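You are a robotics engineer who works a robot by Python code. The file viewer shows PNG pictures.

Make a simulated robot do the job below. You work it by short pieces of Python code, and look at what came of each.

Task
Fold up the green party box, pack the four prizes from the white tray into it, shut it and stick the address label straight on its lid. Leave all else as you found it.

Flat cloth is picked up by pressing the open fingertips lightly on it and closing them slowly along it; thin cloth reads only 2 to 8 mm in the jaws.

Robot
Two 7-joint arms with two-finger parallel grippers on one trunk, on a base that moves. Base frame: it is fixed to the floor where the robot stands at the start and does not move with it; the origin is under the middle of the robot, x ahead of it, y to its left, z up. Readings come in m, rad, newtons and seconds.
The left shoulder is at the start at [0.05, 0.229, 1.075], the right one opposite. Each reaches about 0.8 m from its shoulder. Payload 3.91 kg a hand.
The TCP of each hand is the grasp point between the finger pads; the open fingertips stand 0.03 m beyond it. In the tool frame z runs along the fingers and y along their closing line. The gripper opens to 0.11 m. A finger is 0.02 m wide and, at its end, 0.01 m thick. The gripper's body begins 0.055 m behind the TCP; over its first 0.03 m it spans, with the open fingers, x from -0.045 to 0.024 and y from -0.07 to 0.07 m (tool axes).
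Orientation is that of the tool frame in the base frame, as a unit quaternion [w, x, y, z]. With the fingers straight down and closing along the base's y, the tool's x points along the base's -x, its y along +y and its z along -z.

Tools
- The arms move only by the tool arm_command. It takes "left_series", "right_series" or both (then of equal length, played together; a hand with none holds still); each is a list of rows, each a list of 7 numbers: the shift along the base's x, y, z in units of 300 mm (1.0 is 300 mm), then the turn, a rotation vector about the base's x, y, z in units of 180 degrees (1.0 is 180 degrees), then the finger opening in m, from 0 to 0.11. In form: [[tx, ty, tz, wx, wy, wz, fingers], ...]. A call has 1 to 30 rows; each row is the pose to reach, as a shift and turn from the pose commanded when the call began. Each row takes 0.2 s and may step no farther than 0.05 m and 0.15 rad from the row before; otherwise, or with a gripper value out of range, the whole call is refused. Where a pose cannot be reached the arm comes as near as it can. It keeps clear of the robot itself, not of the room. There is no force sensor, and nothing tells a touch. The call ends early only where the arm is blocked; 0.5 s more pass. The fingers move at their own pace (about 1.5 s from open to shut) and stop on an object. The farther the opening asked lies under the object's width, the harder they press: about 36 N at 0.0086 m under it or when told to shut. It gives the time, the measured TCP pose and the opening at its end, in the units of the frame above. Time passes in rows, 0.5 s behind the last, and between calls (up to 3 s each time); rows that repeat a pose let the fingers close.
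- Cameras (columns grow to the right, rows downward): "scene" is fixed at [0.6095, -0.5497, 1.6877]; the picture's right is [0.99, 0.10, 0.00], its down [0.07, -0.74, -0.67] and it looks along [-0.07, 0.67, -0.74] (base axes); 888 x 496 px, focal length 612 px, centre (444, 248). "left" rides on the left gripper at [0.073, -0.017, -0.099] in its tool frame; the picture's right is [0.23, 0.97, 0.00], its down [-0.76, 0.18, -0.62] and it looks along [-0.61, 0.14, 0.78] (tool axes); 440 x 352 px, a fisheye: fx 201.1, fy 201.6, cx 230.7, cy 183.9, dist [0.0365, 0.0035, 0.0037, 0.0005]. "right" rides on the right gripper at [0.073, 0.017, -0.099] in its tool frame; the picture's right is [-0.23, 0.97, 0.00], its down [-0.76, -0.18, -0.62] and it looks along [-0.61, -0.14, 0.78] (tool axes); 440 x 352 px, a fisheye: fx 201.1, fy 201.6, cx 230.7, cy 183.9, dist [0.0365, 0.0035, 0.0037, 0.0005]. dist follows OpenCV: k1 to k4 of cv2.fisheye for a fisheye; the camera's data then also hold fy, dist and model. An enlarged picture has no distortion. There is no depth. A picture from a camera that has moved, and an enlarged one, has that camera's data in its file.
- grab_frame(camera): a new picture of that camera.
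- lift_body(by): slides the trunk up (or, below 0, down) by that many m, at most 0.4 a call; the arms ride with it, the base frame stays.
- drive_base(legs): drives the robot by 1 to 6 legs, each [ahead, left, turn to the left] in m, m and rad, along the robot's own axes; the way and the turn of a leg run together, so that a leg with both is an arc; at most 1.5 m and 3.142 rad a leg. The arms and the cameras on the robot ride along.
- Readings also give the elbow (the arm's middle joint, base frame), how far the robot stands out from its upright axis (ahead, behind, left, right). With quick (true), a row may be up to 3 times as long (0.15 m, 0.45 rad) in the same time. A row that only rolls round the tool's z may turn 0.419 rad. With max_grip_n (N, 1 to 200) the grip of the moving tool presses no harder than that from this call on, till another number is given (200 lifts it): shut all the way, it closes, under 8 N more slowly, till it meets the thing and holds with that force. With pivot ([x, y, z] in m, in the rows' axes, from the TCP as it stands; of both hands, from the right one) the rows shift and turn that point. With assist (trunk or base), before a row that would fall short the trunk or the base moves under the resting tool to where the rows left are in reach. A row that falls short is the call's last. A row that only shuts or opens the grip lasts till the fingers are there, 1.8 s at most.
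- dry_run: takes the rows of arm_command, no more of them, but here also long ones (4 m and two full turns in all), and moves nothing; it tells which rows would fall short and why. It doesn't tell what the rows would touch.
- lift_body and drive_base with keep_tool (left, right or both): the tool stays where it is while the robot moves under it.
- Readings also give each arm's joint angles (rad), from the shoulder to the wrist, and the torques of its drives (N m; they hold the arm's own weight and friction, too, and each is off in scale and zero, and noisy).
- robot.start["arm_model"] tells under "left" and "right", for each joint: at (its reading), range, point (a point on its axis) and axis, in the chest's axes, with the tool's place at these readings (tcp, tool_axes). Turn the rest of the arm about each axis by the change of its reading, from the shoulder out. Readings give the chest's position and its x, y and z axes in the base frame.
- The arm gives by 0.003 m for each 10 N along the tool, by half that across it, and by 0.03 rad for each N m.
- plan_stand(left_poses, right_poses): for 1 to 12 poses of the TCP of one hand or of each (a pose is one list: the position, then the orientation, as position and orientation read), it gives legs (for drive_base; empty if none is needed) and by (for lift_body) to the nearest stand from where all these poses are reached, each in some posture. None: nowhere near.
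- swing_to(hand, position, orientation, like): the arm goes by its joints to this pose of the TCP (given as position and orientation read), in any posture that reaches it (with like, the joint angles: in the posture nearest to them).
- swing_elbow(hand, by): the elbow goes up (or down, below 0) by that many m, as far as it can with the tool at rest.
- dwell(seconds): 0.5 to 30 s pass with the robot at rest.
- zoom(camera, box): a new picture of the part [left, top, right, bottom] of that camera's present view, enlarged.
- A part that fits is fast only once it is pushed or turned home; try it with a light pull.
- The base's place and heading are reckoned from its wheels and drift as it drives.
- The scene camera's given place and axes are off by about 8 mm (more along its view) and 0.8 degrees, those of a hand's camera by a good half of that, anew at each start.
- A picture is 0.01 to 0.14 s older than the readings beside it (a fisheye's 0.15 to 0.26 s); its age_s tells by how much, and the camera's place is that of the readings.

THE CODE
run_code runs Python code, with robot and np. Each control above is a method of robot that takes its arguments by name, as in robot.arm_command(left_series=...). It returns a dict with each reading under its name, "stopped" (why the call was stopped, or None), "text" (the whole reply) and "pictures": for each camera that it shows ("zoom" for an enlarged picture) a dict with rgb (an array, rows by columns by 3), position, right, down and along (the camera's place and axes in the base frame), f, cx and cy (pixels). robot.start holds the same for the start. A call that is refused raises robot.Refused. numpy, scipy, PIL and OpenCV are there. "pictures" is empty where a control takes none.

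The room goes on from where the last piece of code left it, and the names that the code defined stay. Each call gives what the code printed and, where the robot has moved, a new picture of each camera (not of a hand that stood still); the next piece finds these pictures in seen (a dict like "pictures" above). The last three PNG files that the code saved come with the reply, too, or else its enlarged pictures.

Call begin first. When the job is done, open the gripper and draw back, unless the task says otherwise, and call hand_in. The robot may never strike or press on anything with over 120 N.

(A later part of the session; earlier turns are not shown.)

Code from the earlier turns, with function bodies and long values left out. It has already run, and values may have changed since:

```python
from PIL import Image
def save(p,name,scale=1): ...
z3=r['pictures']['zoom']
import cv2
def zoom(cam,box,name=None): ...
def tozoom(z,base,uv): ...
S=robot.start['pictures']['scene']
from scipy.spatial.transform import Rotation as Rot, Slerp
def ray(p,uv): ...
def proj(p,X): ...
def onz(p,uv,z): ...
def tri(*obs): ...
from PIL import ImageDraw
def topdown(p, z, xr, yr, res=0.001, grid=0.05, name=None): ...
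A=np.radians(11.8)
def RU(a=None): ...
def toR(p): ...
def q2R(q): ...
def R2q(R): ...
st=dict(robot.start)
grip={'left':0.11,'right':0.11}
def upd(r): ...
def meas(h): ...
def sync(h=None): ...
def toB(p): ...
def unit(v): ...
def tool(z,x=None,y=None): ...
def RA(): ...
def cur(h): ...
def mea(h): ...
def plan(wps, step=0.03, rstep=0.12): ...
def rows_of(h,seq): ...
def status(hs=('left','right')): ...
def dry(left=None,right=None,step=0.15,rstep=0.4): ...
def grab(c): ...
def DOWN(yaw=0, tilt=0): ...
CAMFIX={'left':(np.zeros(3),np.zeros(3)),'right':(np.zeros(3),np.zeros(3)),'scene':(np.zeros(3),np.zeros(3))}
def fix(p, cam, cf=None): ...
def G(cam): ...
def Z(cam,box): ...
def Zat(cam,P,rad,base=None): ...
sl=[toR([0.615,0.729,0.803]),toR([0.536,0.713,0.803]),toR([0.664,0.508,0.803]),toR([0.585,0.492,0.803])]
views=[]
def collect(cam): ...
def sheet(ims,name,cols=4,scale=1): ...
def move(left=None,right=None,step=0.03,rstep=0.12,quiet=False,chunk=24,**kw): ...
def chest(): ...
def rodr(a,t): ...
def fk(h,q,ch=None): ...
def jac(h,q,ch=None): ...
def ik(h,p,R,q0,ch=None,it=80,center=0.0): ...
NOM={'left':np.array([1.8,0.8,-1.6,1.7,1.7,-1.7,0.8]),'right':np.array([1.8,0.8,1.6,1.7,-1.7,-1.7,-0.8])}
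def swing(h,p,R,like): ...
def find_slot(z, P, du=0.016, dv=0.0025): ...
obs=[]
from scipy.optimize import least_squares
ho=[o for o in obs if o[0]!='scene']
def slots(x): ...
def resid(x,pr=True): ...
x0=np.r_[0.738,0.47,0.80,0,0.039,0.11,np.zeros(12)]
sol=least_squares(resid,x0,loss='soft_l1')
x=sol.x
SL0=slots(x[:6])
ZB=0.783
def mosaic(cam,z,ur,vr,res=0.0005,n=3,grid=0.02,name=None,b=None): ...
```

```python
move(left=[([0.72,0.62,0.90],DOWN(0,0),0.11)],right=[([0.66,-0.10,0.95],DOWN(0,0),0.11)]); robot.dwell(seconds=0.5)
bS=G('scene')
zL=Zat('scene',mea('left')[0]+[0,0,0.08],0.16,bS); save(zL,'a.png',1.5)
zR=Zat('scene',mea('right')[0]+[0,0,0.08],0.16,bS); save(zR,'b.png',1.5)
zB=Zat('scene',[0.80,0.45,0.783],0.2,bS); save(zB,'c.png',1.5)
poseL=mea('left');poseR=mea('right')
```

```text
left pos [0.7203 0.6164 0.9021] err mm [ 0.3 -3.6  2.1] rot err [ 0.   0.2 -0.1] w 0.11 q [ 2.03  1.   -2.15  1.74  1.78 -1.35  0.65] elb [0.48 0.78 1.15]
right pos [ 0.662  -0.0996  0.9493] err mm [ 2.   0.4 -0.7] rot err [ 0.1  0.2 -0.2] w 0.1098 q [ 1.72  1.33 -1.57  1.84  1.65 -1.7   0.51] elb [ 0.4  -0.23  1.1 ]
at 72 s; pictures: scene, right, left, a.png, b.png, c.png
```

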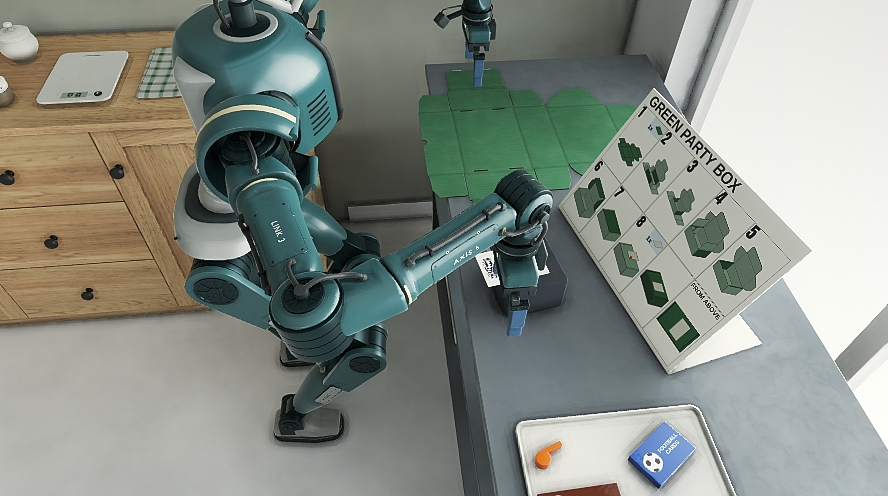

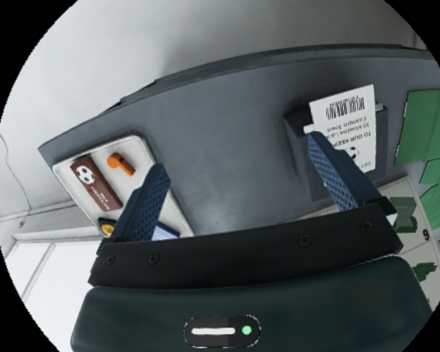

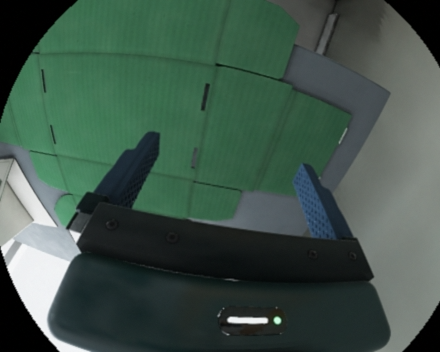

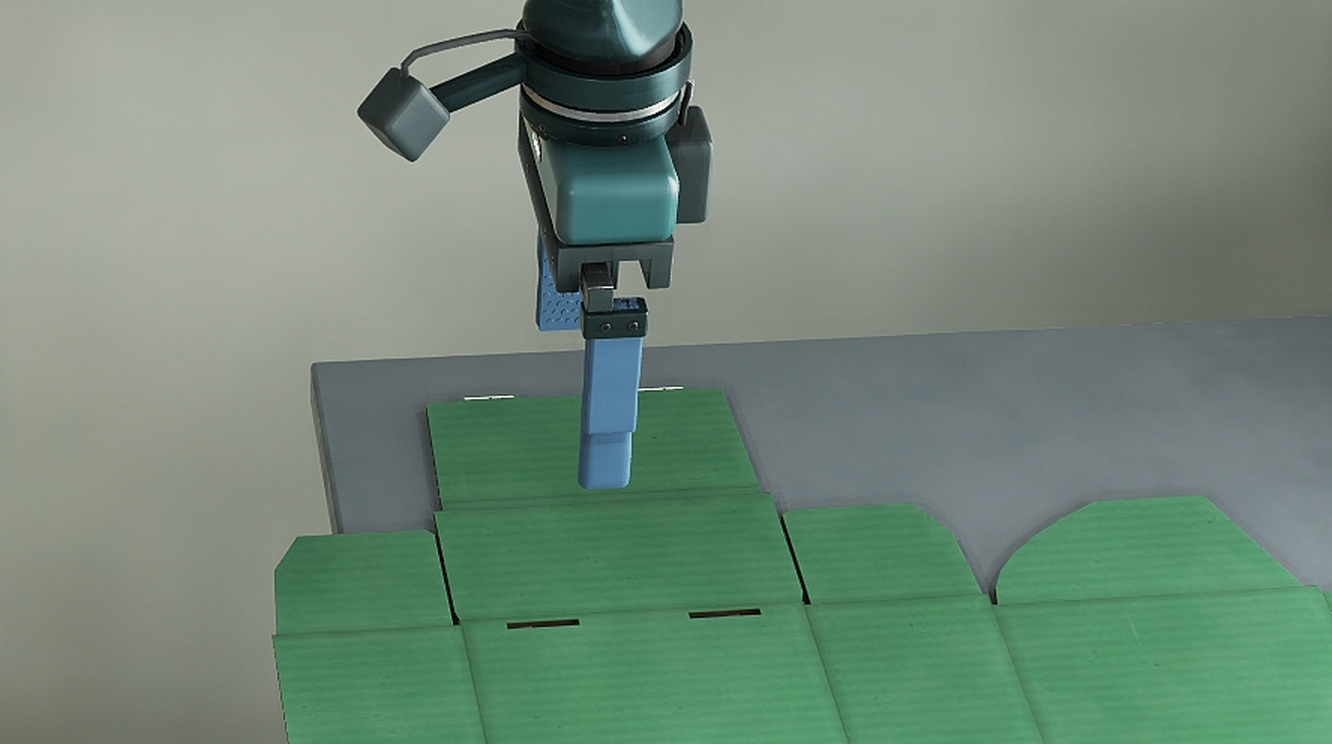

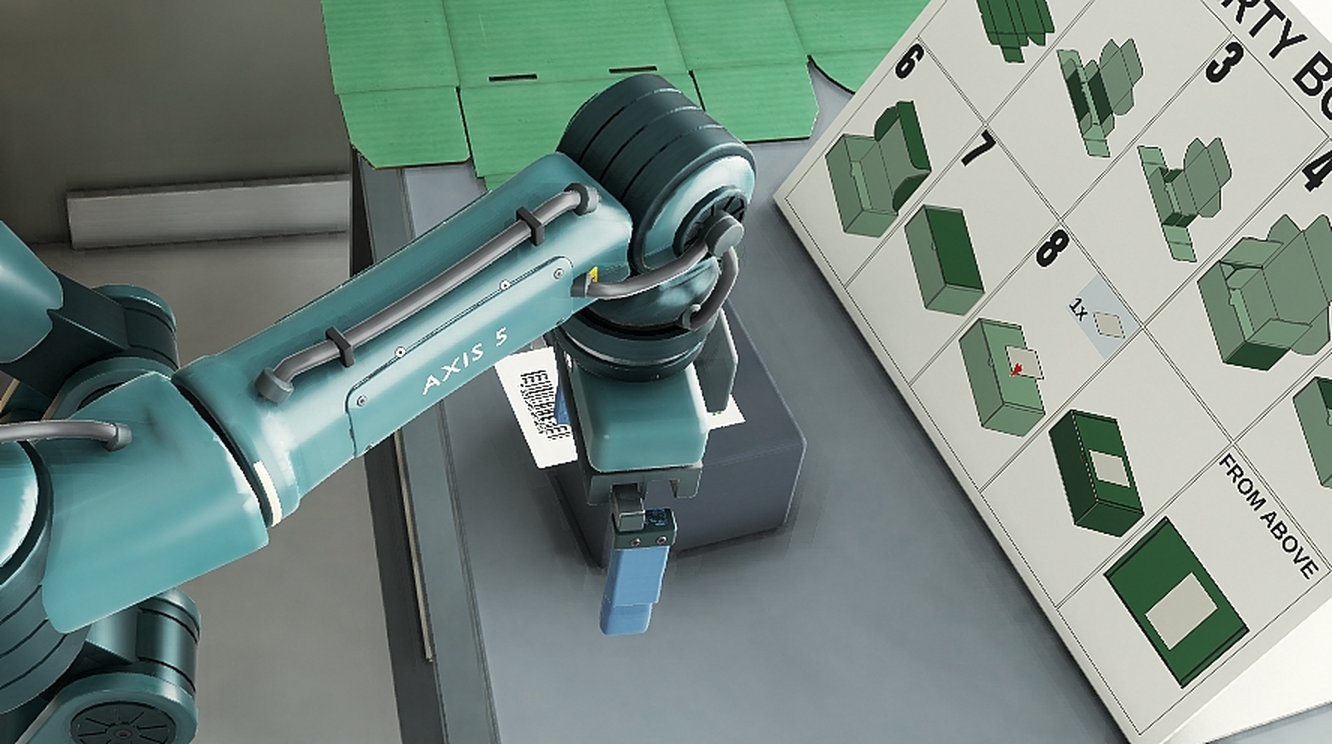

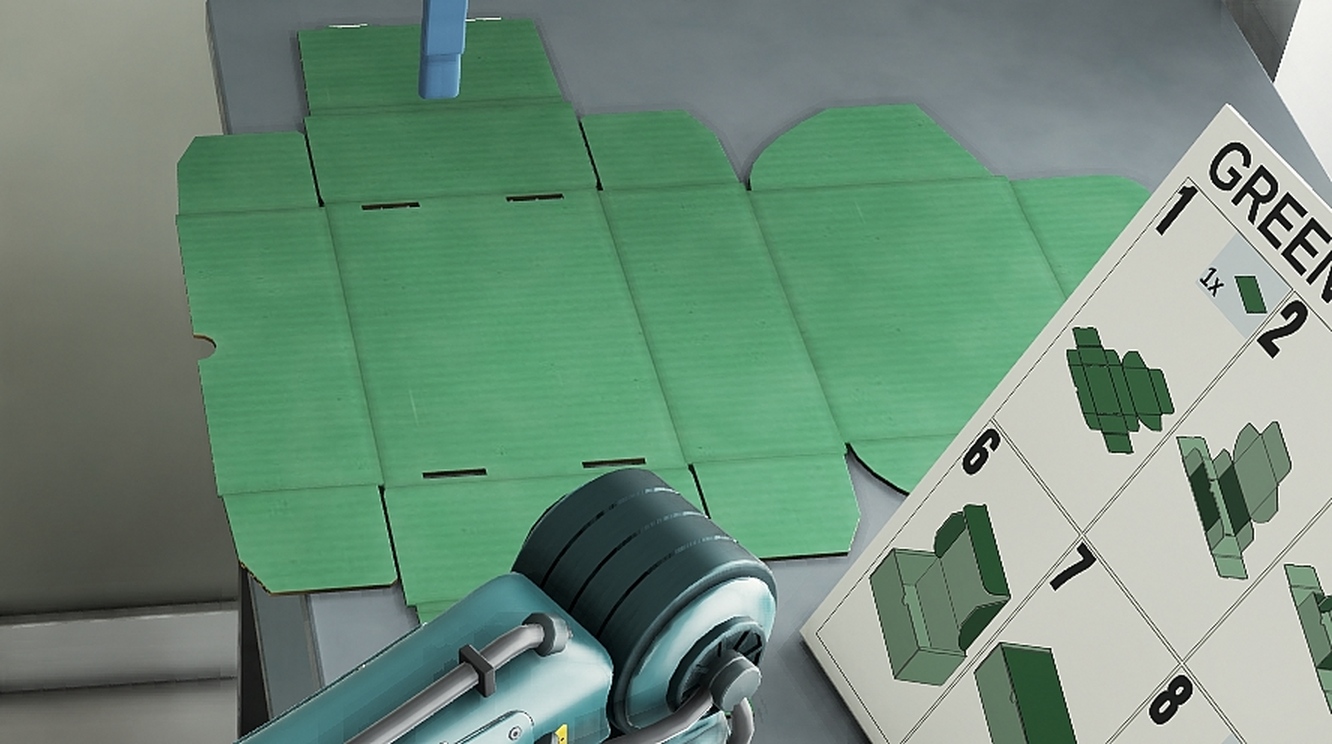

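```python
sp=[(zL,(604,488),poseL[0]+poseL[1].apply([0,-0.063,0.03])),(zL,(315,364),[0.625,0.801,0.78]),(zR,(625,634),poseR[0]+poseR[1].apply([0,-0.063,0.03])),
(zB,(390.5,206),SL0[1]),(zB,(535,197),SL0[0]),(zB,(454.5,473),SL0[3]),(zB,(613.5,462),SL0[2]),(zB,(801,634),[0.849,0.229,0.781]),(zB,(298,32),[0.672,0.76,ZB]),(zB,(533,18),[0.814,0.76,ZB]),(zB,(218,495),[0.584,0.356,ZB]),(zB,(176,215),[0.584,0.587,ZB])]
def rs(x,pr=True):
    r=[]
    for z,uv,P in sp:
        o,d=ray(fix(z['raw'],'scene',{'scene':(x[:3],x[3:])}),np.array(uv)/1.5); e=np.array(P)-o; r+=list((e-d*(e@d))/0.001)
    return np.array(r+(list(x[:3]/0.02)+list(x[3:]/0.02) if pr else []))
so=least_squares(rs,np.zeros(6),loss='soft_l1'); print(so.x,np.round(np.linalg.norm(rs(so.x,False).reshape(-1,3),axis=1),1))
CAMFIX['scene']=(so.x[:3],so.x[3:]); SC={k:fix(zB['raw'],'scene')[k].copy() for k in ('position','right','down','along')}
OFF=np.zeros(3)
def toR(p): return RU().T@np.asarray(p,float)+OFF
def toB(p): return RU()@(np.asarray(p,float)-OFF)
def fix(p,cam,cf=None):
    q=dict(p); q.update(raw=p,cam=cam)
    if cam=='scene': q.update(SC); return q
    dt,dr=(cf or CAMFIX)[cam]
    M=np.stack([p['right'],p['down'],p['along']],1); U,_,Vt=np.linalg.svd(M); M=U@Vt
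    o=np.array(p['position'])+M@dt; M=RU().T@M@Rot.from_rotvec(dr).as_matrix()
    q.update(position=toR(o),right=M[:,0],down=M[:,1],along=M[:,2]); return q
mosaic('scene',ZB,(0.55,1.2),(0.13,0.85),name='a.png')
```

```text
[ 0.0009 -0.0119  0.0021 -0.0169  0.0203  0.0005] [0.6 1.4 1.1 0.5 0.5 1.  1.  2.8 1.1 0.8 0.3 0.3]
at 72 s; pictures: a.png
```

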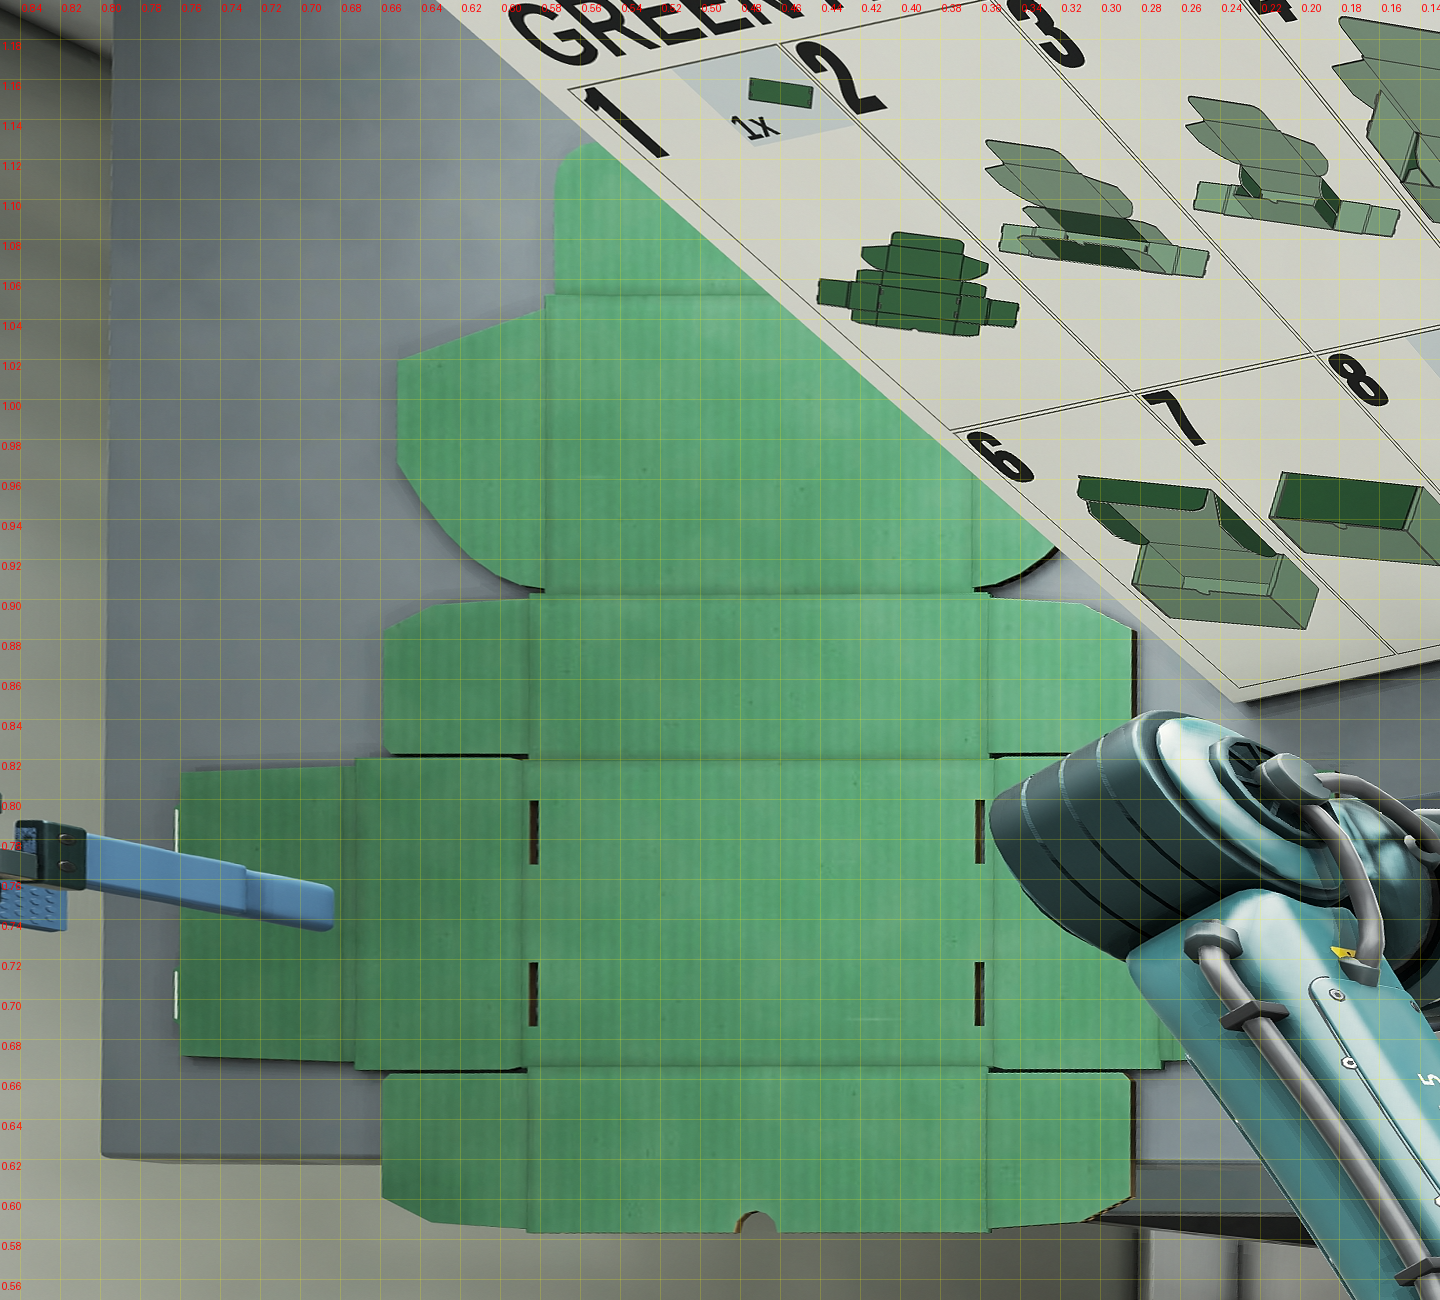

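```python
TZ=0.78; TH=0.003
HW=0.077; HL=0.116; WH=0.083; BH=0.082; SL_=0.1185; SH=0.0825; STR=0.007; IH=0.0805; LD=0.1495; LW=0.1075; TK=0.076
def T(R=None,t=(0,0,0)):
    M=np.eye(4); M[:3,3]=t
    if R is not None: M[:3,:3]=R
    return M
def Rx(a): return Rot.from_euler('x',a,degrees=True).as_matrix()
def Ry(a): return Rot.from_euler('y',a,degrees=True).as_matrix()
def Rz(a): return Rot.from_euler('z',a,degrees=True).as_matrix()
# each panel: frame with x outward from its crease, y along the crease, z = inner (top when flat) face
ear=[(0,0.003),(0.068,0.003),(0.072,0.007),(0.072,0.065),(0.047,0.078),(0,0.081)]
dust=[(0,0.003),(0.012,0.006),(0.036,0.017),(0.055,0.036),(0.074,0.066),(0.074,0.117),(0,0.142)]
def rect(l,w,w2=None): w2=w2 or w; return [(0,-w),(l,-w2),(l,w2),(0,w)]
mir=lambda P:[(a,-b) for a,b in P]
PAN={'bot':(None,None,[(-HW,-SL_),(HW,-SL_),(HW,SL_),(-HW,SL_)]),
'F':('bot',T(Rz(180),(-HW,0,0)),rect(WH,HL)),'B':('bot',T(None,(HW,0,0)),rect(BH,HL)),
'FL':('F',T(Rz(-90),(0,-HL,0)),ear),'FR':('F',T(Rz(90),(0,HL,0)),mir(ear)),
'BL':('B',T(Rz(90),(0,HL,0)),mir(ear)),'BR':('B',T(Rz(-90),(0,-HL,0)),ear),
'lid':('B',T(None,(BH,0,0)),rect(LD,LW)),'DL':('lid',T(Rz(90),(0,LW,0)),mir(dust)),'DR':('lid',T(Rz(-90),(0,-LW,0)),dust),
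'tuck':('lid',T(None,(LD,0,0)),[(0,-.102),(.058,-.102),(.071,-.096),(TK,-.084),(TK,.084),(.071,.096),(.058,.102),(0,.102)]),
'SL':('bot',T(Rz(90),(0,SL_,0)),rect(SH,0.0775)),'SR':('bot',T(Rz(-90),(0,-SL_,0)),rect(SH,0.0775)),
'TL':('SL',T(None,(SH,0,0)),rect(STR,0.074)),'TR':('SR',T(None,(SH,0,0)),rect(STR,0.074)),
'IL':('TL',T(None,(STR,0,0)),rect(IH,0.074,0.071)),'IR':('TR',T(None,(STR,0,0)),rect(IH,0.074,0.071))}
BX=dict(u=0.744,v=0.4715,z=TZ+TH/2,yaw=0.1,pitch=0,roll=0,**{k:0.0 for k in PAN if k!='bot'})
def frames(B=None,**kw):
    B=dict(B or BX,**kw); F={'bot':T(Rz(B['yaw'])@Ry(B['pitch'])@Rx(B['roll']),(B['u'],B['v'],B['z']))}
    for k,(par,M,poly) in PAN.items():
        if par: F[k]=F[par]@M@T(Ry(-B[k]))
    return F
def PT(k,x,y,z=0,B=None,**kw): return (frames(B,**kw)[k]@np.array([x,y,z,1]))[:3]
def polys(B=None,**kw):
    F=frames(B,**kw); return {k:(F[k]@np.array([[a,b,0,1] for a,b in PAN[k][2]]).T).T[:,:3] for k in PAN}
def gboxes(w,h):
    s=-1 if h=='left' else 1; out={}
    for n,sg in (('+',1),('-',-1)):
        f=lambda a,b:sorted([sg*(w/2+a),sg*(w/2+b)])
        out['tip'+n]=([-.01,.01],f(0,.010),[0.003,.03]); out['fin'+n]=([-.011,.011],f(0,.016),[-.042,0.003]); out['car'+n]=([-.013,.013],f(0,.02),[-.058,-.042])
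    out['body']=([-.025,.025],[-.068,.068],[-.115,-.055]); out['pod']=([-.045,-.025],[-.025,.025],[-.118,-.062]); out['wrist']=([-.035,.035],[-.035,.035],[-.17,-.115])
    out['cam']=([.062,.102],sorted([s*.0,s*.038]),[-.13,-.09]); out['stalk']=([.03,.07],sorted([s*.004,s*.022]),[-.14,-.11])
    return out
def drawline(D,p,a,b,col,sc,n=8,w=1):
    X=np.linspace(a,b,n); 
    if ((X-p['position'])@p['along']).min()<0.02: return
    D.line([tuple(x) for x in proj(p,X)*sc],fill=col,width=w)
def overlay(p,B=None,sc=1.5,hands=(),only=None,name=None,pts=(),**kw):
    I=Image.fromarray(p['rgb'].astype(np.uint8)); I=I.resize((int(I.width*sc),int(I.height*sc)),Image.LANCZOS); D=ImageDraw.Draw(I,'RGBA')
    for k,P in polys(B,**kw).items():
        if only is not None and k not in only: continue
        for i in range(len(P)): drawline(D,p,P[i],P[(i+1)%len(P)],(255,0,255,170),sc)
    for h in hands:
        pp,R=mea(h)
        for n,(X,Y,Zz) in gboxes(st[h+'_grip_width'],h).items():
            C=np.array([[a,b,c] for a in X for b in Y for c in Zz]); C=R.apply(C)+pp
            for i in range(8):
                for j in (1,2,4):
                    if not i&j: drawline(D,p,C[i],C[i|j],(255,255,0,170),sc,3)
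    for P in pts:
        a,b=proj(p,P)*sc; D.ellipse([a-3,b-3,a+3,b+3],outline=(255,0,0))
    if name: I.save(name)
    return I
overlay(fix(zL['raw'],'scene'),hands=['left'],name='a.png')
zz=Zat('right',mea('left')[0]+[0,0,0.05],0.2); 
overlay(G('left'),sc=2.5,hands=['left'],name='b.png')
bb=G('scene')
print('stand',tri((bb,(654,88)),(G('left'),(0,0))) if 0 else '')
for n,uv in dict(bl=(559,209),br=(669,374),foot=(762,344)).items(): print(n,onz(bb,uv,TZ))
```

```text
Traceback (most recent call last):
  File "code22", line 62, in <module>
    zz=Zat('right',mea('left')[0]+[0,0,0.05],0.2);
  File "code11", line 15, in Zat
    return Z(cam,box)
  File "code11", line 10, in Z
    def Z(cam,box): return fix(zoom(cam,[float(b) for b in box]),cam)
                               ~~~~^^^^^^^^^^^^^^^^^^^^^^^^^^^^^
  File "code2", line 3, in zoom
    r=robot.zoom(camera=cam,box=box); z=r['pictures']['zoom']
Refused: 518.6728110180679 is not a number from 0 to 440
at 72 s; pictures: a.png
```

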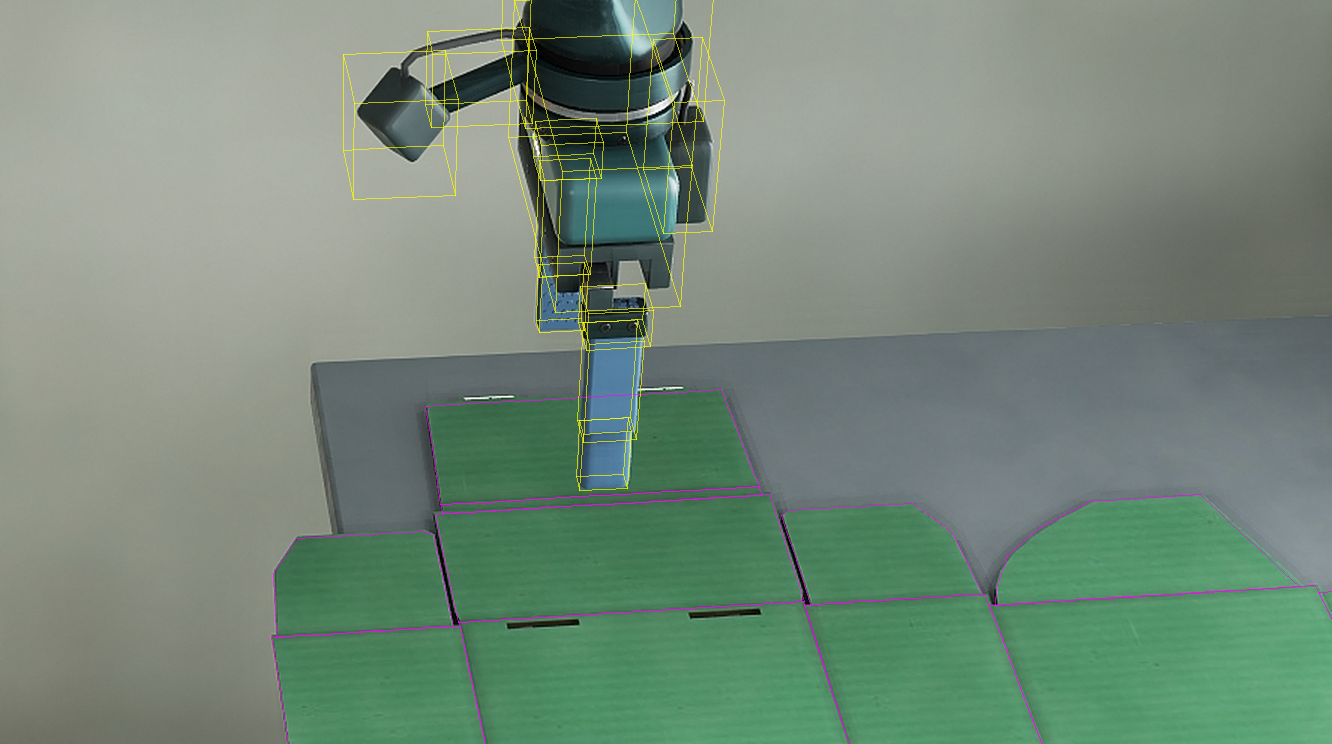

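```python
bb=fix(S,'scene')
bl=onz(bb,(559,209),TZ); br=onz(bb,(669,374),TZ); e=unit(br-bl)
def onplane(p,uv,P,n):
    o,d=ray(p,uv); return o+d*((np.asarray(P)-o)@n)/(d@n)
tl=onplane(bb,(654,88),bl,e); tr=onplane(bb,(811,251),br,e); print(bl,br,tl,tr,onz(bb,(762,344),TZ))
z3f=fix(z3,'scene')
b1=onz(z3f,(345,436),TZ); b2=onz(z3f,(583,381),TZ); print('disp base',b1,b2)
o,d=ray(z3f,(356,328)); s=((b1-o)[:2]@d[:2])/(d[:2]@d[:2]); print('top',o+s*d)
zR2=Zat('right',[0.72,0.06,0.86],0.09); save(zR2,'a.png',2)
STAND=np.array([bl,br,tr,tl])
```

```text
[0.8499 0.2271 0.78  ] [ 0.9405 -0.179   0.78  ] [0.9945 0.2594 1.0479] [ 1.0834 -0.1471  1.0439] [ 1.1263 -0.1395  0.78  ]
disp base [ 0.6907 -0.0334  0.78  ] [ 0.793 -0.017  0.78 ]
top [ 0.6884 -0.0326  0.8512]
at 72 s; pictures: a.png
```

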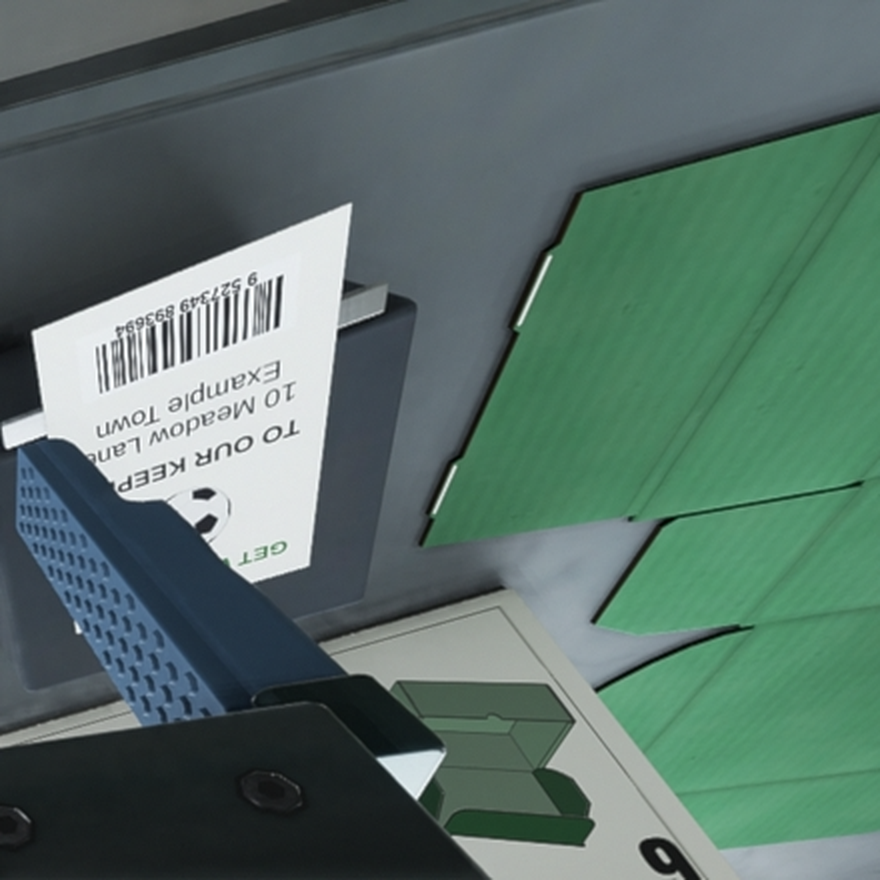

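```python
from scipy.spatial import cKDTree
from matplotlib.path import Path as MPath
```

```text
Traceback (most recent call last):
  File "code24", line 2, in <module>
    from matplotlib.path import Path as MPath
ModuleNotFoundError: No module named 'matplotlib'
at 72 s; pictures: none, as the robot has not moved
```

```python
from scipy.spatial import cKDTree
_gp={}
def gpts(h,w):
    key=(h,round(w,3))
    if key not in _gp:
        out={}
        for n,(X,Y,Zz) in gboxes(key[1],h).items():
            sp_=0.004 if n[:3] in('tip','fin') else 0.008
            g=[np.linspace(a,b,max(2,int(np.ceil((b-a)/sp_))+1)) for a,b in (X,Y,Zz)]
            P=np.stack(np.meshgrid(*g,indexing='ij'),-1); m=np.ones(P.shape[:3],bool); m[1:-1,1:-1,1:-1]=False; P=P[m]
            if n=='wrist': P=P[np.hypot(P[:,0],P[:,1])<0.041]
            out[n]=P
        rng=np.random.default_rng(0); d=rng.normal(size=(300,3)); out['j6']=d/np.linalg.norm(d,axis=1)[:,None]*0.058+[0,0,-0.19]
        _gp[key]=out
    return _gp[key]
def dpoly(Q,poly):
    poly=np.array(poly); a=poly; b=np.roll(poly,-1,0); e=b-a; d=Q[:,None,:2]-a[None]
    t=np.clip((d*e).sum(-1)/(e*e).sum(-1),0,1); dd=np.linalg.norm(d-t[...,None]*e,axis=-1).min(1)
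    cr=e[:,0]*d[...,1]-e[:,1]*d[...,0]; ins=(cr>=0).all(1)|(cr<=0).all(1); dd[ins]=0
    return np.hypot(dd,Q[:,2])
def dbox(P,lo,hi):
    q=np.maximum(np.array(lo)-P,P-np.array(hi)); return np.linalg.norm(np.maximum(q,0),axis=1)+np.minimum(q.max(1),0)
_e=unit(STAND[1]-STAND[0]); _f=unit(STAND[3]-STAND[0]); _n=np.cross(_e,_f); _SM=np.stack([_e,_f,_n],1)
OBS={'table':([0.622,-0.55,0.745],[1.24,0.801,TZ]),'disp':([0.645,-0.04,TZ],[0.80,0.105,0.856]),'cab':([-1,0.62,0],[0.29,1.05,0.80]),'wall':([-1,1.02,0],[2,2,2])}
def envd(P):
    d={k:dbox(P,*v).min() for k,v in OBS.items()}
    d['stand']=dpoly((P-STAND[0])@_SM,[(0,0),(.42,0),(.42,.31),(0,.31)]).min(); return d
def armpts(Pj):
    out=[]
    for a,b,r in ((Pj[3],Pj[5],0.045),(Pj[1],Pj[3],0.06)):
        e=unit(b-a); n1=unit(np.cross(e,[0.01,0.02,1])); n2=np.cross(e,n1)
        out+= [a+(b-a)*s+r*(np.cos(t)*n1+np.sin(t)*n2) for s in np.linspace(0,1,14) for t in np.linspace(0,2*np.pi,10,endpoint=False)]
    return np.array(out)
def check(left=None,right=None,boxes=None,lim=0.012,step=0.02,rstep=0.12,ch=None,start=None,q0=None,verbose=True):
    # boxes: list of box states, one for each waypoint (or one state)
    wps={h:w for h,w in (('left',left),('right',right)) if w}; n=len(next(iter(wps.values())))
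    last={h:(start or {}).get(h,(*cur(h),grip[h])) for h in ('left','right')}; q={h:np.array((q0 or {}).get(h,st[h+'_joint angles'])) for h in last}; ch=ch or chest()
    res={}; Bp=None; notes=[]; Pj={h:ik(h,last[h][0],last[h][1],q[h],ch)[2] for h in last}
    for i in range(n):
        Bi=(boxes[i] if isinstance(boxes,list) else boxes) or BX; Bp=Bp or (BX if isinstance(boxes,list) and start is None else Bi)
        tg=dict(last); k=1
        for h in wps:
            w=list(wps[h][i])+[None,None]; tg[h]=tuple(last[h][j] if w[j] is None else (np.asarray(w[j],float) if j==0 else w[j]) for j in range(3))
            k=max(k,int(np.ceil(np.linalg.norm(tg[h][0]-last[h][0])/step)),int(np.ceil((tg[h][1]*last[h][1].inv()).magnitude()/rstep)))
        for j in range(1,k+1):
            s=j/k; Bs={a:Bp[a]+s*(Bi[a]-Bp[a]) for a in Bi}; F=frames(Bs); allp={}
            for h in last:
                p=last[h][0]+s*(tg[h][0]-last[h][0]); R=Rot.from_rotvec((tg[h][1]*last[h][1].inv()).as_rotvec()*s)*last[h][1]
                if h in wps:
                    q[h],e,Pj[h]=ik(h,p,R,q[h],ch,it=30,center=0.1)
                    if e>0.002: notes.append(f'{h} wp{i} ik err {e:.3f} q {np.round(q[h],2)}')
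                G_={a:R.apply(P)+p for a,P in gpts(h,max(tg[h][2],0.0)).items()}; G_['arm']=armpts(Pj[h]); allp[h]=np.vstack(list(G_.values()))
                for a,P in G_.items():
                    d=envd(P) if h in wps else {}
                    for pk in PAN:
                        Q=(P-F[pk][:3,3])@F[pk][:3,:3]
                        if np.abs(Q[:,2]).min()<lim+0.002: d[pk]=dpoly(Q,PAN[pk][2]).min()-TH/2
                    for o,v in d.items():
                        if v<lim and v<res.get((h,a,o),(9,))[0]: res[(h,a,o)]=(v,i)
            v=cKDTree(allp['left']).query(allp['right'],distance_upper_bound=0.1)[0].min()
            if v<res.get(('hands','',''),(0.04,))[0]: res[('hands','','')]=(v,i)
        last=tg; Bp=Bi
    if verbose:
        print('; '.join(f"{k[0][0].upper()}.{k[1]}-{k[2]} {v[0]*1000:.0f}@{v[1]}" for k,v in sorted(res.items(),key=lambda t:t[1][0])) or 'clear')
        for x_ in notes[:2]+notes[-1:]: print(x_)
        for h in wps: print(h,'end q',np.round(q[h],2))
    return res,notes
def stand(u,v,hd,z=1.075):
    return np.array([u,v,z]),Rz(hd)
keys={'Lpinch':('left',[0.59,0.50,0.7815],tool([1,0,0],x=[0,1,0])),
'Lpinch60':('left',[0.705,0.50,0.98],tool([.5,0,-.87],x=[0,1,0])),
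'Lfront115':('left',[0.70,0.52,0.85],tool([-.42,0,-.9],x=[0,1,0])),
'Rhold':('right',[0.85,0.44,0.813],DOWN(90)),'Lhold':('left',[0.85,0.50,0.813],DOWN(-90)),
'Lbehind':('left',[0.90,0.50,0.83],DOWN(-90)),'Rbehind':('right',[0.90,0.44,0.83],DOWN(90)),
'Rpinch':('right',[0.59,0.44,0.7815],tool([1,0,0],x=[0,-1,0])),
'RleftIn':('right',[0.72,0.55,0.82],DOWN(90,0)),'LrightIn':('left',[0.72,0.38,0.82],DOWN(-90,0)),
'Lsidepinch':('left',[0.59,0.72,0.7815],tool([1,0,0],x=[0,1,0])),'Rsidepinch':('right',[0.59,0.22,0.7815],tool([1,0,0],x=[0,-1,0]))}
for s_ in [(0.255,0.30,0),(0.32,0.30,0),(0.32,0.30,12),(0.32,0.30,22),(0.29,0.30,22),(0.32,0.30,32)]:
    ch=stand(*s_); print(s_)
    for k,(h,p,R) in keys.items():
        best=min((ik(h,p,R,q0,ch,center=0.3) for q0 in (NOM[h],[1.0,0.8,-0.8,2.0,1.0,-1.0,0],[0.3,0.5,-0.5,2.0,0.5,-0.5,0])),key=lambda t:round(t[1],3))
        print('   ',k,round(best[1],3),np.round(best[0],2),np.round(best[2][3],2))
```

```text
(0.255, 0.3, 0)
    Lpinch 0.0 [ 0.06  0.96 -1.29  2.21 -1.34 -1.33  0.29] [0.32 0.77 0.88]
    Lpinch60 0.0 [ 1.8   0.98 -1.57  2.19  1.29 -1.47 -0.34] [0.49 0.77 1.12]
    Lfront115 0.0 [ 1.58  0.7  -1.76  1.48  1.9  -1.71 -0.8 ] [0.56 0.71 1.07]
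    Rhold 0.104 [ 1.42 -0.4  -1.23  0.03  1.11 -1.44 -0.94] [0.59 0.19 1.02]
    Lhold 0.0 [ 1.42  0.45 -1.53  1.03  1.47 -1.48 -0.99] [0.59 0.65 1.03]
    Lbehind 0.0 [ 1.44  0.22 -1.43  0.55  1.41 -1.52 -1.25] [0.61 0.58 1.04]
    Rbehind 0.108 [ 1.47 -0.4  -1.56  0.08  1.5  -1.42 -0.96] [0.6  0.18 1.04]
    Rpinch 0.0 [ 0.12 -0.18 -1.39  1.46 -1.47 -1.4  -0.09] [0.35 0.14 0.78]
    RleftIn 0.14 [ 1.4  -0.4  -1.5   0.24  1.35 -1.49 -0.58] [0.58 0.21 1.03]
    LrightIn 0.0 [ 1.48  0.46 -1.66  1.64  1.48 -1.45 -0.38] [0.59 0.65 1.05]
    Lsidepinch 0.0 [ 0.23  1.53 -1.49  2.   -1.43 -1.29  1.08] [0.31 0.84 1.04]
    Rsidepinch 0.0 [ 0.03  0.53 -1.28  2.08 -1.39 -1.31 -0.01] [ 0.32 -0.07  0.8 ]
(0.32, 0.3, 0)
    Lpinch 0.0 [-0.17  0.98 -1.27  2.26 -1.54 -1.39  0.3 ] [0.34 0.78 0.89]
    Lpinch60 0.0 [ 1.86  1.06 -1.58  2.42  1.34 -1.52 -0.2 ] [0.53 0.79 1.12]
    Lfront115 0.0 [ 1.57  0.84 -1.74  1.79  1.89 -1.67 -0.64] [0.59 0.75 1.07]
    Rhold 0.054 [ 1.4  -0.4  -1.48  0.35  1.36 -1.49 -0.74] [0.64 0.21 1.03]
    Lhold 0.0 [ 1.43  0.64 -1.58  1.43  1.47 -1.46 -0.77] [0.63 0.7  1.04]
    Lbehind 0.0 [ 1.46  0.51 -1.56  1.15  1.5  -1.49 -0.93] [0.65 0.66 1.04]
    Rbehind 0.071 [ 1.45 -0.4  -1.25  0.06  1.17 -1.47 -0.93] [0.65 0.2  1.03]
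    Rpinch 0.0 [-0.05 -0.17 -1.43  1.51 -1.64 -1.42 -0.1 ] [0.36 0.14 0.77]
    RleftIn 0.126 [ 1.39 -0.4  -1.57  0.71  1.39 -1.52 -0.27] [0.64 0.21 1.02]
    LrightIn 0.0 [ 1.5   0.53 -1.7   1.91  1.46 -1.44 -0.18] [0.65 0.67 1.05]
    Lsidepinch 0.0 [ 0.06  1.57 -1.53  2.05 -1.52 -1.48  1.1 ] [0.37 0.84 1.06]
    Rsidepinch 0.0 [-0.    0.57 -1.46  2.13 -1.52 -1.48  0.  ] [ 0.37 -0.08  0.8 ]
(0.32, 0.3, 12)
    Lpinch 0.0 [ 0.07  0.91 -1.39  2.23 -1.44 -1.21  0.25] [0.29 0.77 0.87]
    Lpinch60 0.0 [ 1.85  0.78 -1.6   2.25  1.33 -1.42 -0.27] [0.5  0.78 1.14]
    Lfront115 0.0 [ 1.6   0.51 -1.78  1.56  1.92 -1.68 -0.75] [0.57 0.72 1.08]
    Rhold 0.0 [ 1.42 -0.02 -1.56  0.92  1.45 -1.49 -0.42] [0.71 0.17 1.03]
    Lhold 0.0 [ 1.44  0.29 -1.58  1.14  1.47 -1.47 -0.92] [0.6  0.66 1.03]
    Lbehind 0.0 [ 1.45  0.1  -1.51  0.75  1.45 -1.52 -1.13] [0.62 0.61 1.04]
    Rbehind 0.0 [ 1.44 -0.18 -1.46  0.49  1.39 -1.52 -0.69] [0.69 0.22 1.04]
    Rpinch 0.0 [ 0.01 -0.11 -1.4   1.57 -1.58 -1.61 -0.11] [0.41 0.14 0.77]
    RleftIn 0.0 [ 1.43 -0.3  -1.6   0.97  1.45 -1.5  -0.08] [0.67 0.25 1.03]
    LrightIn 0.0 [ 1.51  0.25 -1.7   1.7   1.49 -1.43 -0.32] [0.61 0.66 1.05]
    Lsidepinch 0.0 [ 0.28  1.47 -1.47  2.03 -1.56 -1.13  1.05] [0.27 0.84 1.03]
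    Rsidepinch 0.0 [-0.4   0.54 -1.11  2.16 -1.72 -1.39  0.06] [ 0.35 -0.07  0.82]
(0.32, 0.3, 22)
    Lpinch 0.0 [ 0.24  0.82 -1.47  2.18 -1.36 -1.07  0.22] [0.25 0.75 0.86]
    Lpinch60 0.0 [ 1.82  0.56 -1.59  2.1   1.33 -1.36 -0.36] [0.47 0.77 1.14]
    Lfront115 0.0 [ 1.6   0.24 -1.78  1.34  1.93 -1.71 -0.87] [0.54 0.7  1.08]
    Rhold 0.0 [ 1.44  0.28 -1.6   1.21  1.48 -1.47 -0.25] [0.76 0.16 1.04]
    Lhold 0.0 [ 1.42 -0.03 -1.54  0.83  1.44 -1.49 -1.1 ] [0.57 0.62 1.03]
    Lbehind 0.012 [ 1.47 -0.4  -1.39  0.03  1.34 -1.47 -1.51] [0.59 0.54 1.04]
    Rbehind 0.0 [ 1.46  0.21 -1.55  0.95  1.48 -1.51 -0.45] [0.75 0.18 1.04]
    Rpinch 0.0 [-0.18 -0.12 -1.16  1.63 -1.78 -1.52 -0.09] [0.39 0.14 0.77]
    RleftIn 0.0 [ 1.46 -0.04 -1.64  1.22  1.49 -1.48  0.08] [0.72 0.25 1.04]
    LrightIn 0.0 [ 1.49  0.03 -1.69  1.52  1.5  -1.45 -0.46] [0.57 0.64 1.05]
    Lsidepinch 0.0 [ 0.45  1.33 -1.45  1.98 -1.59 -0.88  1.03] [0.21 0.82 0.99]
    Rsidepinch 0.0 [-0.54  0.53 -1.02  2.17 -1.79 -1.49  0.11] [ 0.38 -0.08  0.83]
(0.29, 0.3, 22)
    Lpinch 0.0 [ 0.32  0.78 -1.48  2.13 -1.28 -1.05  0.21] [0.25 0.75 0.85]
    Lpinch60 0.0 [ 1.79  0.51 -1.58  1.98  1.32 -1.35 -0.43] [0.45 0.76 1.14]
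    Lfront115 0.0 [ 1.58  0.15 -1.77  1.16  1.91 -1.75 -0.96] [0.53 0.67 1.07]
    Rhold 0.0 [ 1.43  0.24 -1.57  1.05  1.47 -1.48 -0.37] [0.72 0.17 1.03]
    Lhold 0.0 [ 1.41 -0.22 -1.44  0.43  1.36 -1.5  -1.3 ] [0.56 0.56 1.03]
    Lbehind 0.04 [ 1.43 -0.26 -1.35  0.33  1.26 -1.5  -1.36] [0.56 0.51 1.05]
    Rbehind 0.0 [ 1.45  0.13 -1.49  0.71  1.44 -1.52 -0.6 ] [0.71 0.2  1.04]
    Rpinch 0.0 [-0.12 -0.1  -1.12  1.64 -1.71 -1.49 -0.11] [0.38 0.14 0.77]
    RleftIn 0.0 [ 1.45 -0.04 -1.62  1.12  1.48 -1.48 -0.02] [0.69 0.25 1.04]
    LrightIn 0.0 [ 1.48 -0.02 -1.66  1.37  1.5  -1.46 -0.56] [0.55 0.62 1.04]
    Lsidepinch 0.0 [ 0.51  1.26 -1.45  1.93 -1.54 -0.82  1.01] [0.2  0.82 0.98]
    Rsidepinch 0.0 [-0.5   0.55 -0.96  2.19 -1.71 -1.45  0.09] [ 0.37 -0.07  0.83]
(0.32, 0.3, 32)
    Lpinch 0.0 [ 0.36  0.72 -1.53  2.12 -1.29 -0.93  0.19] [0.22 0.73 0.85]
    Lpinch60 0.0 [ 1.79  0.35 -1.57  1.95  1.34 -1.31 -0.47] [0.44 0.75 1.14]
    Lfront115 0.0 [ 1.58 -0.03 -1.77  1.09  1.9  -1.77 -1.01] [0.52 0.66 1.07]
    Rhold 0.0 [ 1.44  0.57 -1.6   1.45  1.47 -1.46 -0.13] [0.79 0.15 1.04]
    Lhold 0.056 [ 1.41 -0.4  -1.44  0.22  1.34 -1.48 -1.43] [0.55 0.55 1.03]
    Lbehind 0.098 [ 1.46 -0.4  -1.51  0.03  1.44 -1.46 -1.51] [0.54 0.58 1.04]
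    Rbehind 0.0 [ 1.47  0.53 -1.58  1.23  1.51 -1.49 -0.3 ] [0.79 0.16 1.05]
    Rpinch 0.0 [-0.24 -0.1  -1.05  1.7  -1.83 -1.57 -0.09] [0.4  0.14 0.77]
    RleftIn 0.0 [ 1.48  0.21 -1.66  1.44  1.5  -1.46  0.23] [0.77 0.26 1.05]
    LrightIn 0.0 [ 1.46 -0.18 -1.67  1.34  1.49 -1.47 -0.6 ] [0.54 0.62 1.04]
    Lsidepinch 0.0 [ 0.6   1.14 -1.46  1.89 -1.63 -0.68  1.05] [0.17 0.8  0.96]
    Rsidepinch 0.0 [-0.69  0.51 -0.92  2.18 -1.86 -1.6   0.17] [ 0.41 -0.07  0.85]
at 72 s; pictures: none, as the robot has not moved
```

```python
move(left=[([0.60,0.50,1.0],DOWN(-16,-5))],right=[([0.56,0.08,1.0],DOWN(0))])
def short(r): return [l for l in r['text'].split('\n') if not any(l.startswith(x) for x in ('t:','left_','right_','stands out','chest axes'))]
r=robot.drive_base(legs=[[0.065,-0.005,0],[0,0,float(np.radians(16.5))]]); upd(r); sync(); print(short(r)); print(chest()); status()
```

```text
left pos [0.5976 0.4972 1.0028] err mm [-2.4 -2.8  2.8] rot err [0.1 0.4 0.1] w 0.11 q [ 2.25  0.9  -1.97  2.14  2.07 -1.55  0.87] elb [0.48 0.76 1.21]
right pos [0.5613 0.0807 0.9999] err mm [ 1.3  0.7 -0.1] rot err [ 0.   0.1 -0.3] w 0.1098 q [ 1.92  1.08 -1.52  2.33  1.94 -1.72  1.27] elb [ 0.45 -0.2   1.14]
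['trunk travel left (down, up): [-0.304, 0.199]', 'robot x, y, heading: [0.252, 0.3563, 0.484]', 'chest position: [0.2537, 0.3544, 1.0846]']
(array([0.3208, 0.295 , 1.0846]), array([[ 0.9611, -0.2761,  0.0001],
       [ 0.2761,  0.9611, -0.    ],
       [-0.0001,  0.0001,  1.    ]]))
left pos [0.5933 0.5815 1.0026] err mm [0. 0. 0.] rot err [0. 0. 0.] w 0.11 q [ 2.25  0.9  -1.97  2.14  2.07 -1.55  0.87] elb [0.4  0.8  1.21]
right pos [0.6772 0.1725 0.9994] err mm [0. 0. 0.] rot err [0. 0. 0.] w 0.1098 q [ 1.92  1.08 -1.52  2.33  1.94 -1.71  1.27] elb [ 0.66 -0.12  1.14]
at 77 s; pictures: scene, right, left
```

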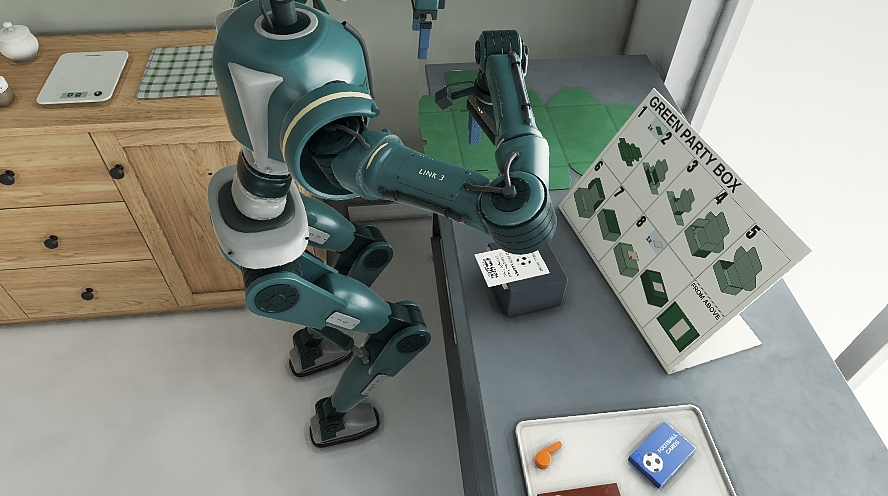

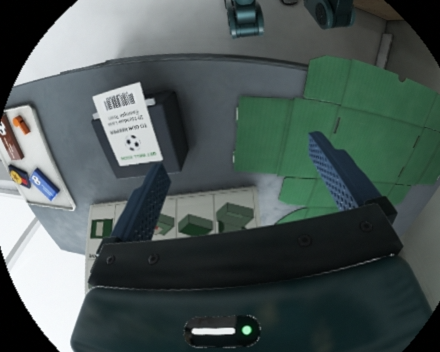

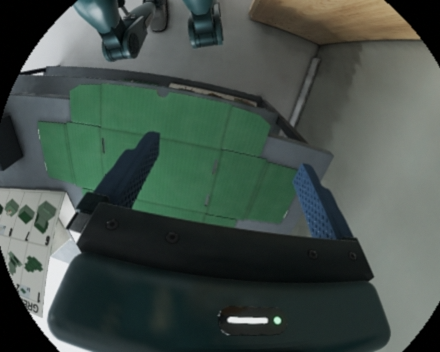

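```python
def slotobs(cam,Ps):
    b=G(cam); out=[]
    for j,P in enumerate(Ps):
        try: z=Zat(cam,P,0.05,b)
        except Exception as e: continue
        uv,info=find_slot(z,P)
        if uv is not None: out.append((j,np.array(info[2:])))
    return out
move(left=[([0.68,0.50,0.98],DOWN(-16,-12))],quiet=True); robot.dwell(seconds=0.5); o1=slotobs('left',SL0)
move(left=[([0.58,0.66,1.0],DOWN(-16,0))],right=[([0.70,0.40,0.98],DOWN(16,-12))],quiet=True); robot.dwell(seconds=0.5); o2=slotobs('right',SL0)
for j,p in o1+o2: print(j,(p-SL0[j][:2])*1000)
def rigid2(Pm,Pt):
    Pm=np.array(Pm);Pt=np.array(Pt); a=Pm-Pm.mean(0); b=Pt-Pt.mean(0)
    th=np.arctan2((a[:,0]*b[:,1]-a[:,1]*b[:,0]).sum(),(a*b).sum()); R=Rz(np.degrees(th))[:2,:2]; return th,Pt.mean(0)-R@Pm.mean(0)
def register(Pm,Pt):
    global A,OFF
    th,t=rigid2(Pm,Pt); A=A-th; OFF=Rz(np.degrees(th))@OFF+np.r_[t,0]; print('reg',np.degrees(th),t)
register([p for j,p in o1+o2],[SL0[j][:2] for j,p in o1+o2])
for j,p in slotobs('right',SL0): print(j,(p-SL0[j][:2])*1000)
print(chest())
```

```text
0 [-0.8838 -0.2113]
1 [-0.085  -0.0321]
2 [-0.1295  0.5835]
2 [1.0403 0.7434]
3 [1.3965 0.6726]
reg -0.28978747047788694 [-0.0025  0.0035]
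2 [0.2972 0.2592]
3 [0.59   0.5419]
(array([0.3203, 0.2957, 1.0837]), array([[ 0.9624, -0.2716,  0.0002],
       [ 0.2716,  0.9624, -0.0004],
       [-0.0001,  0.0004,  1.    ]]))
at 81 s; pictures: scene, right, left, 168_zoom.png, 169_zoom.png, 170_zoom.png
```

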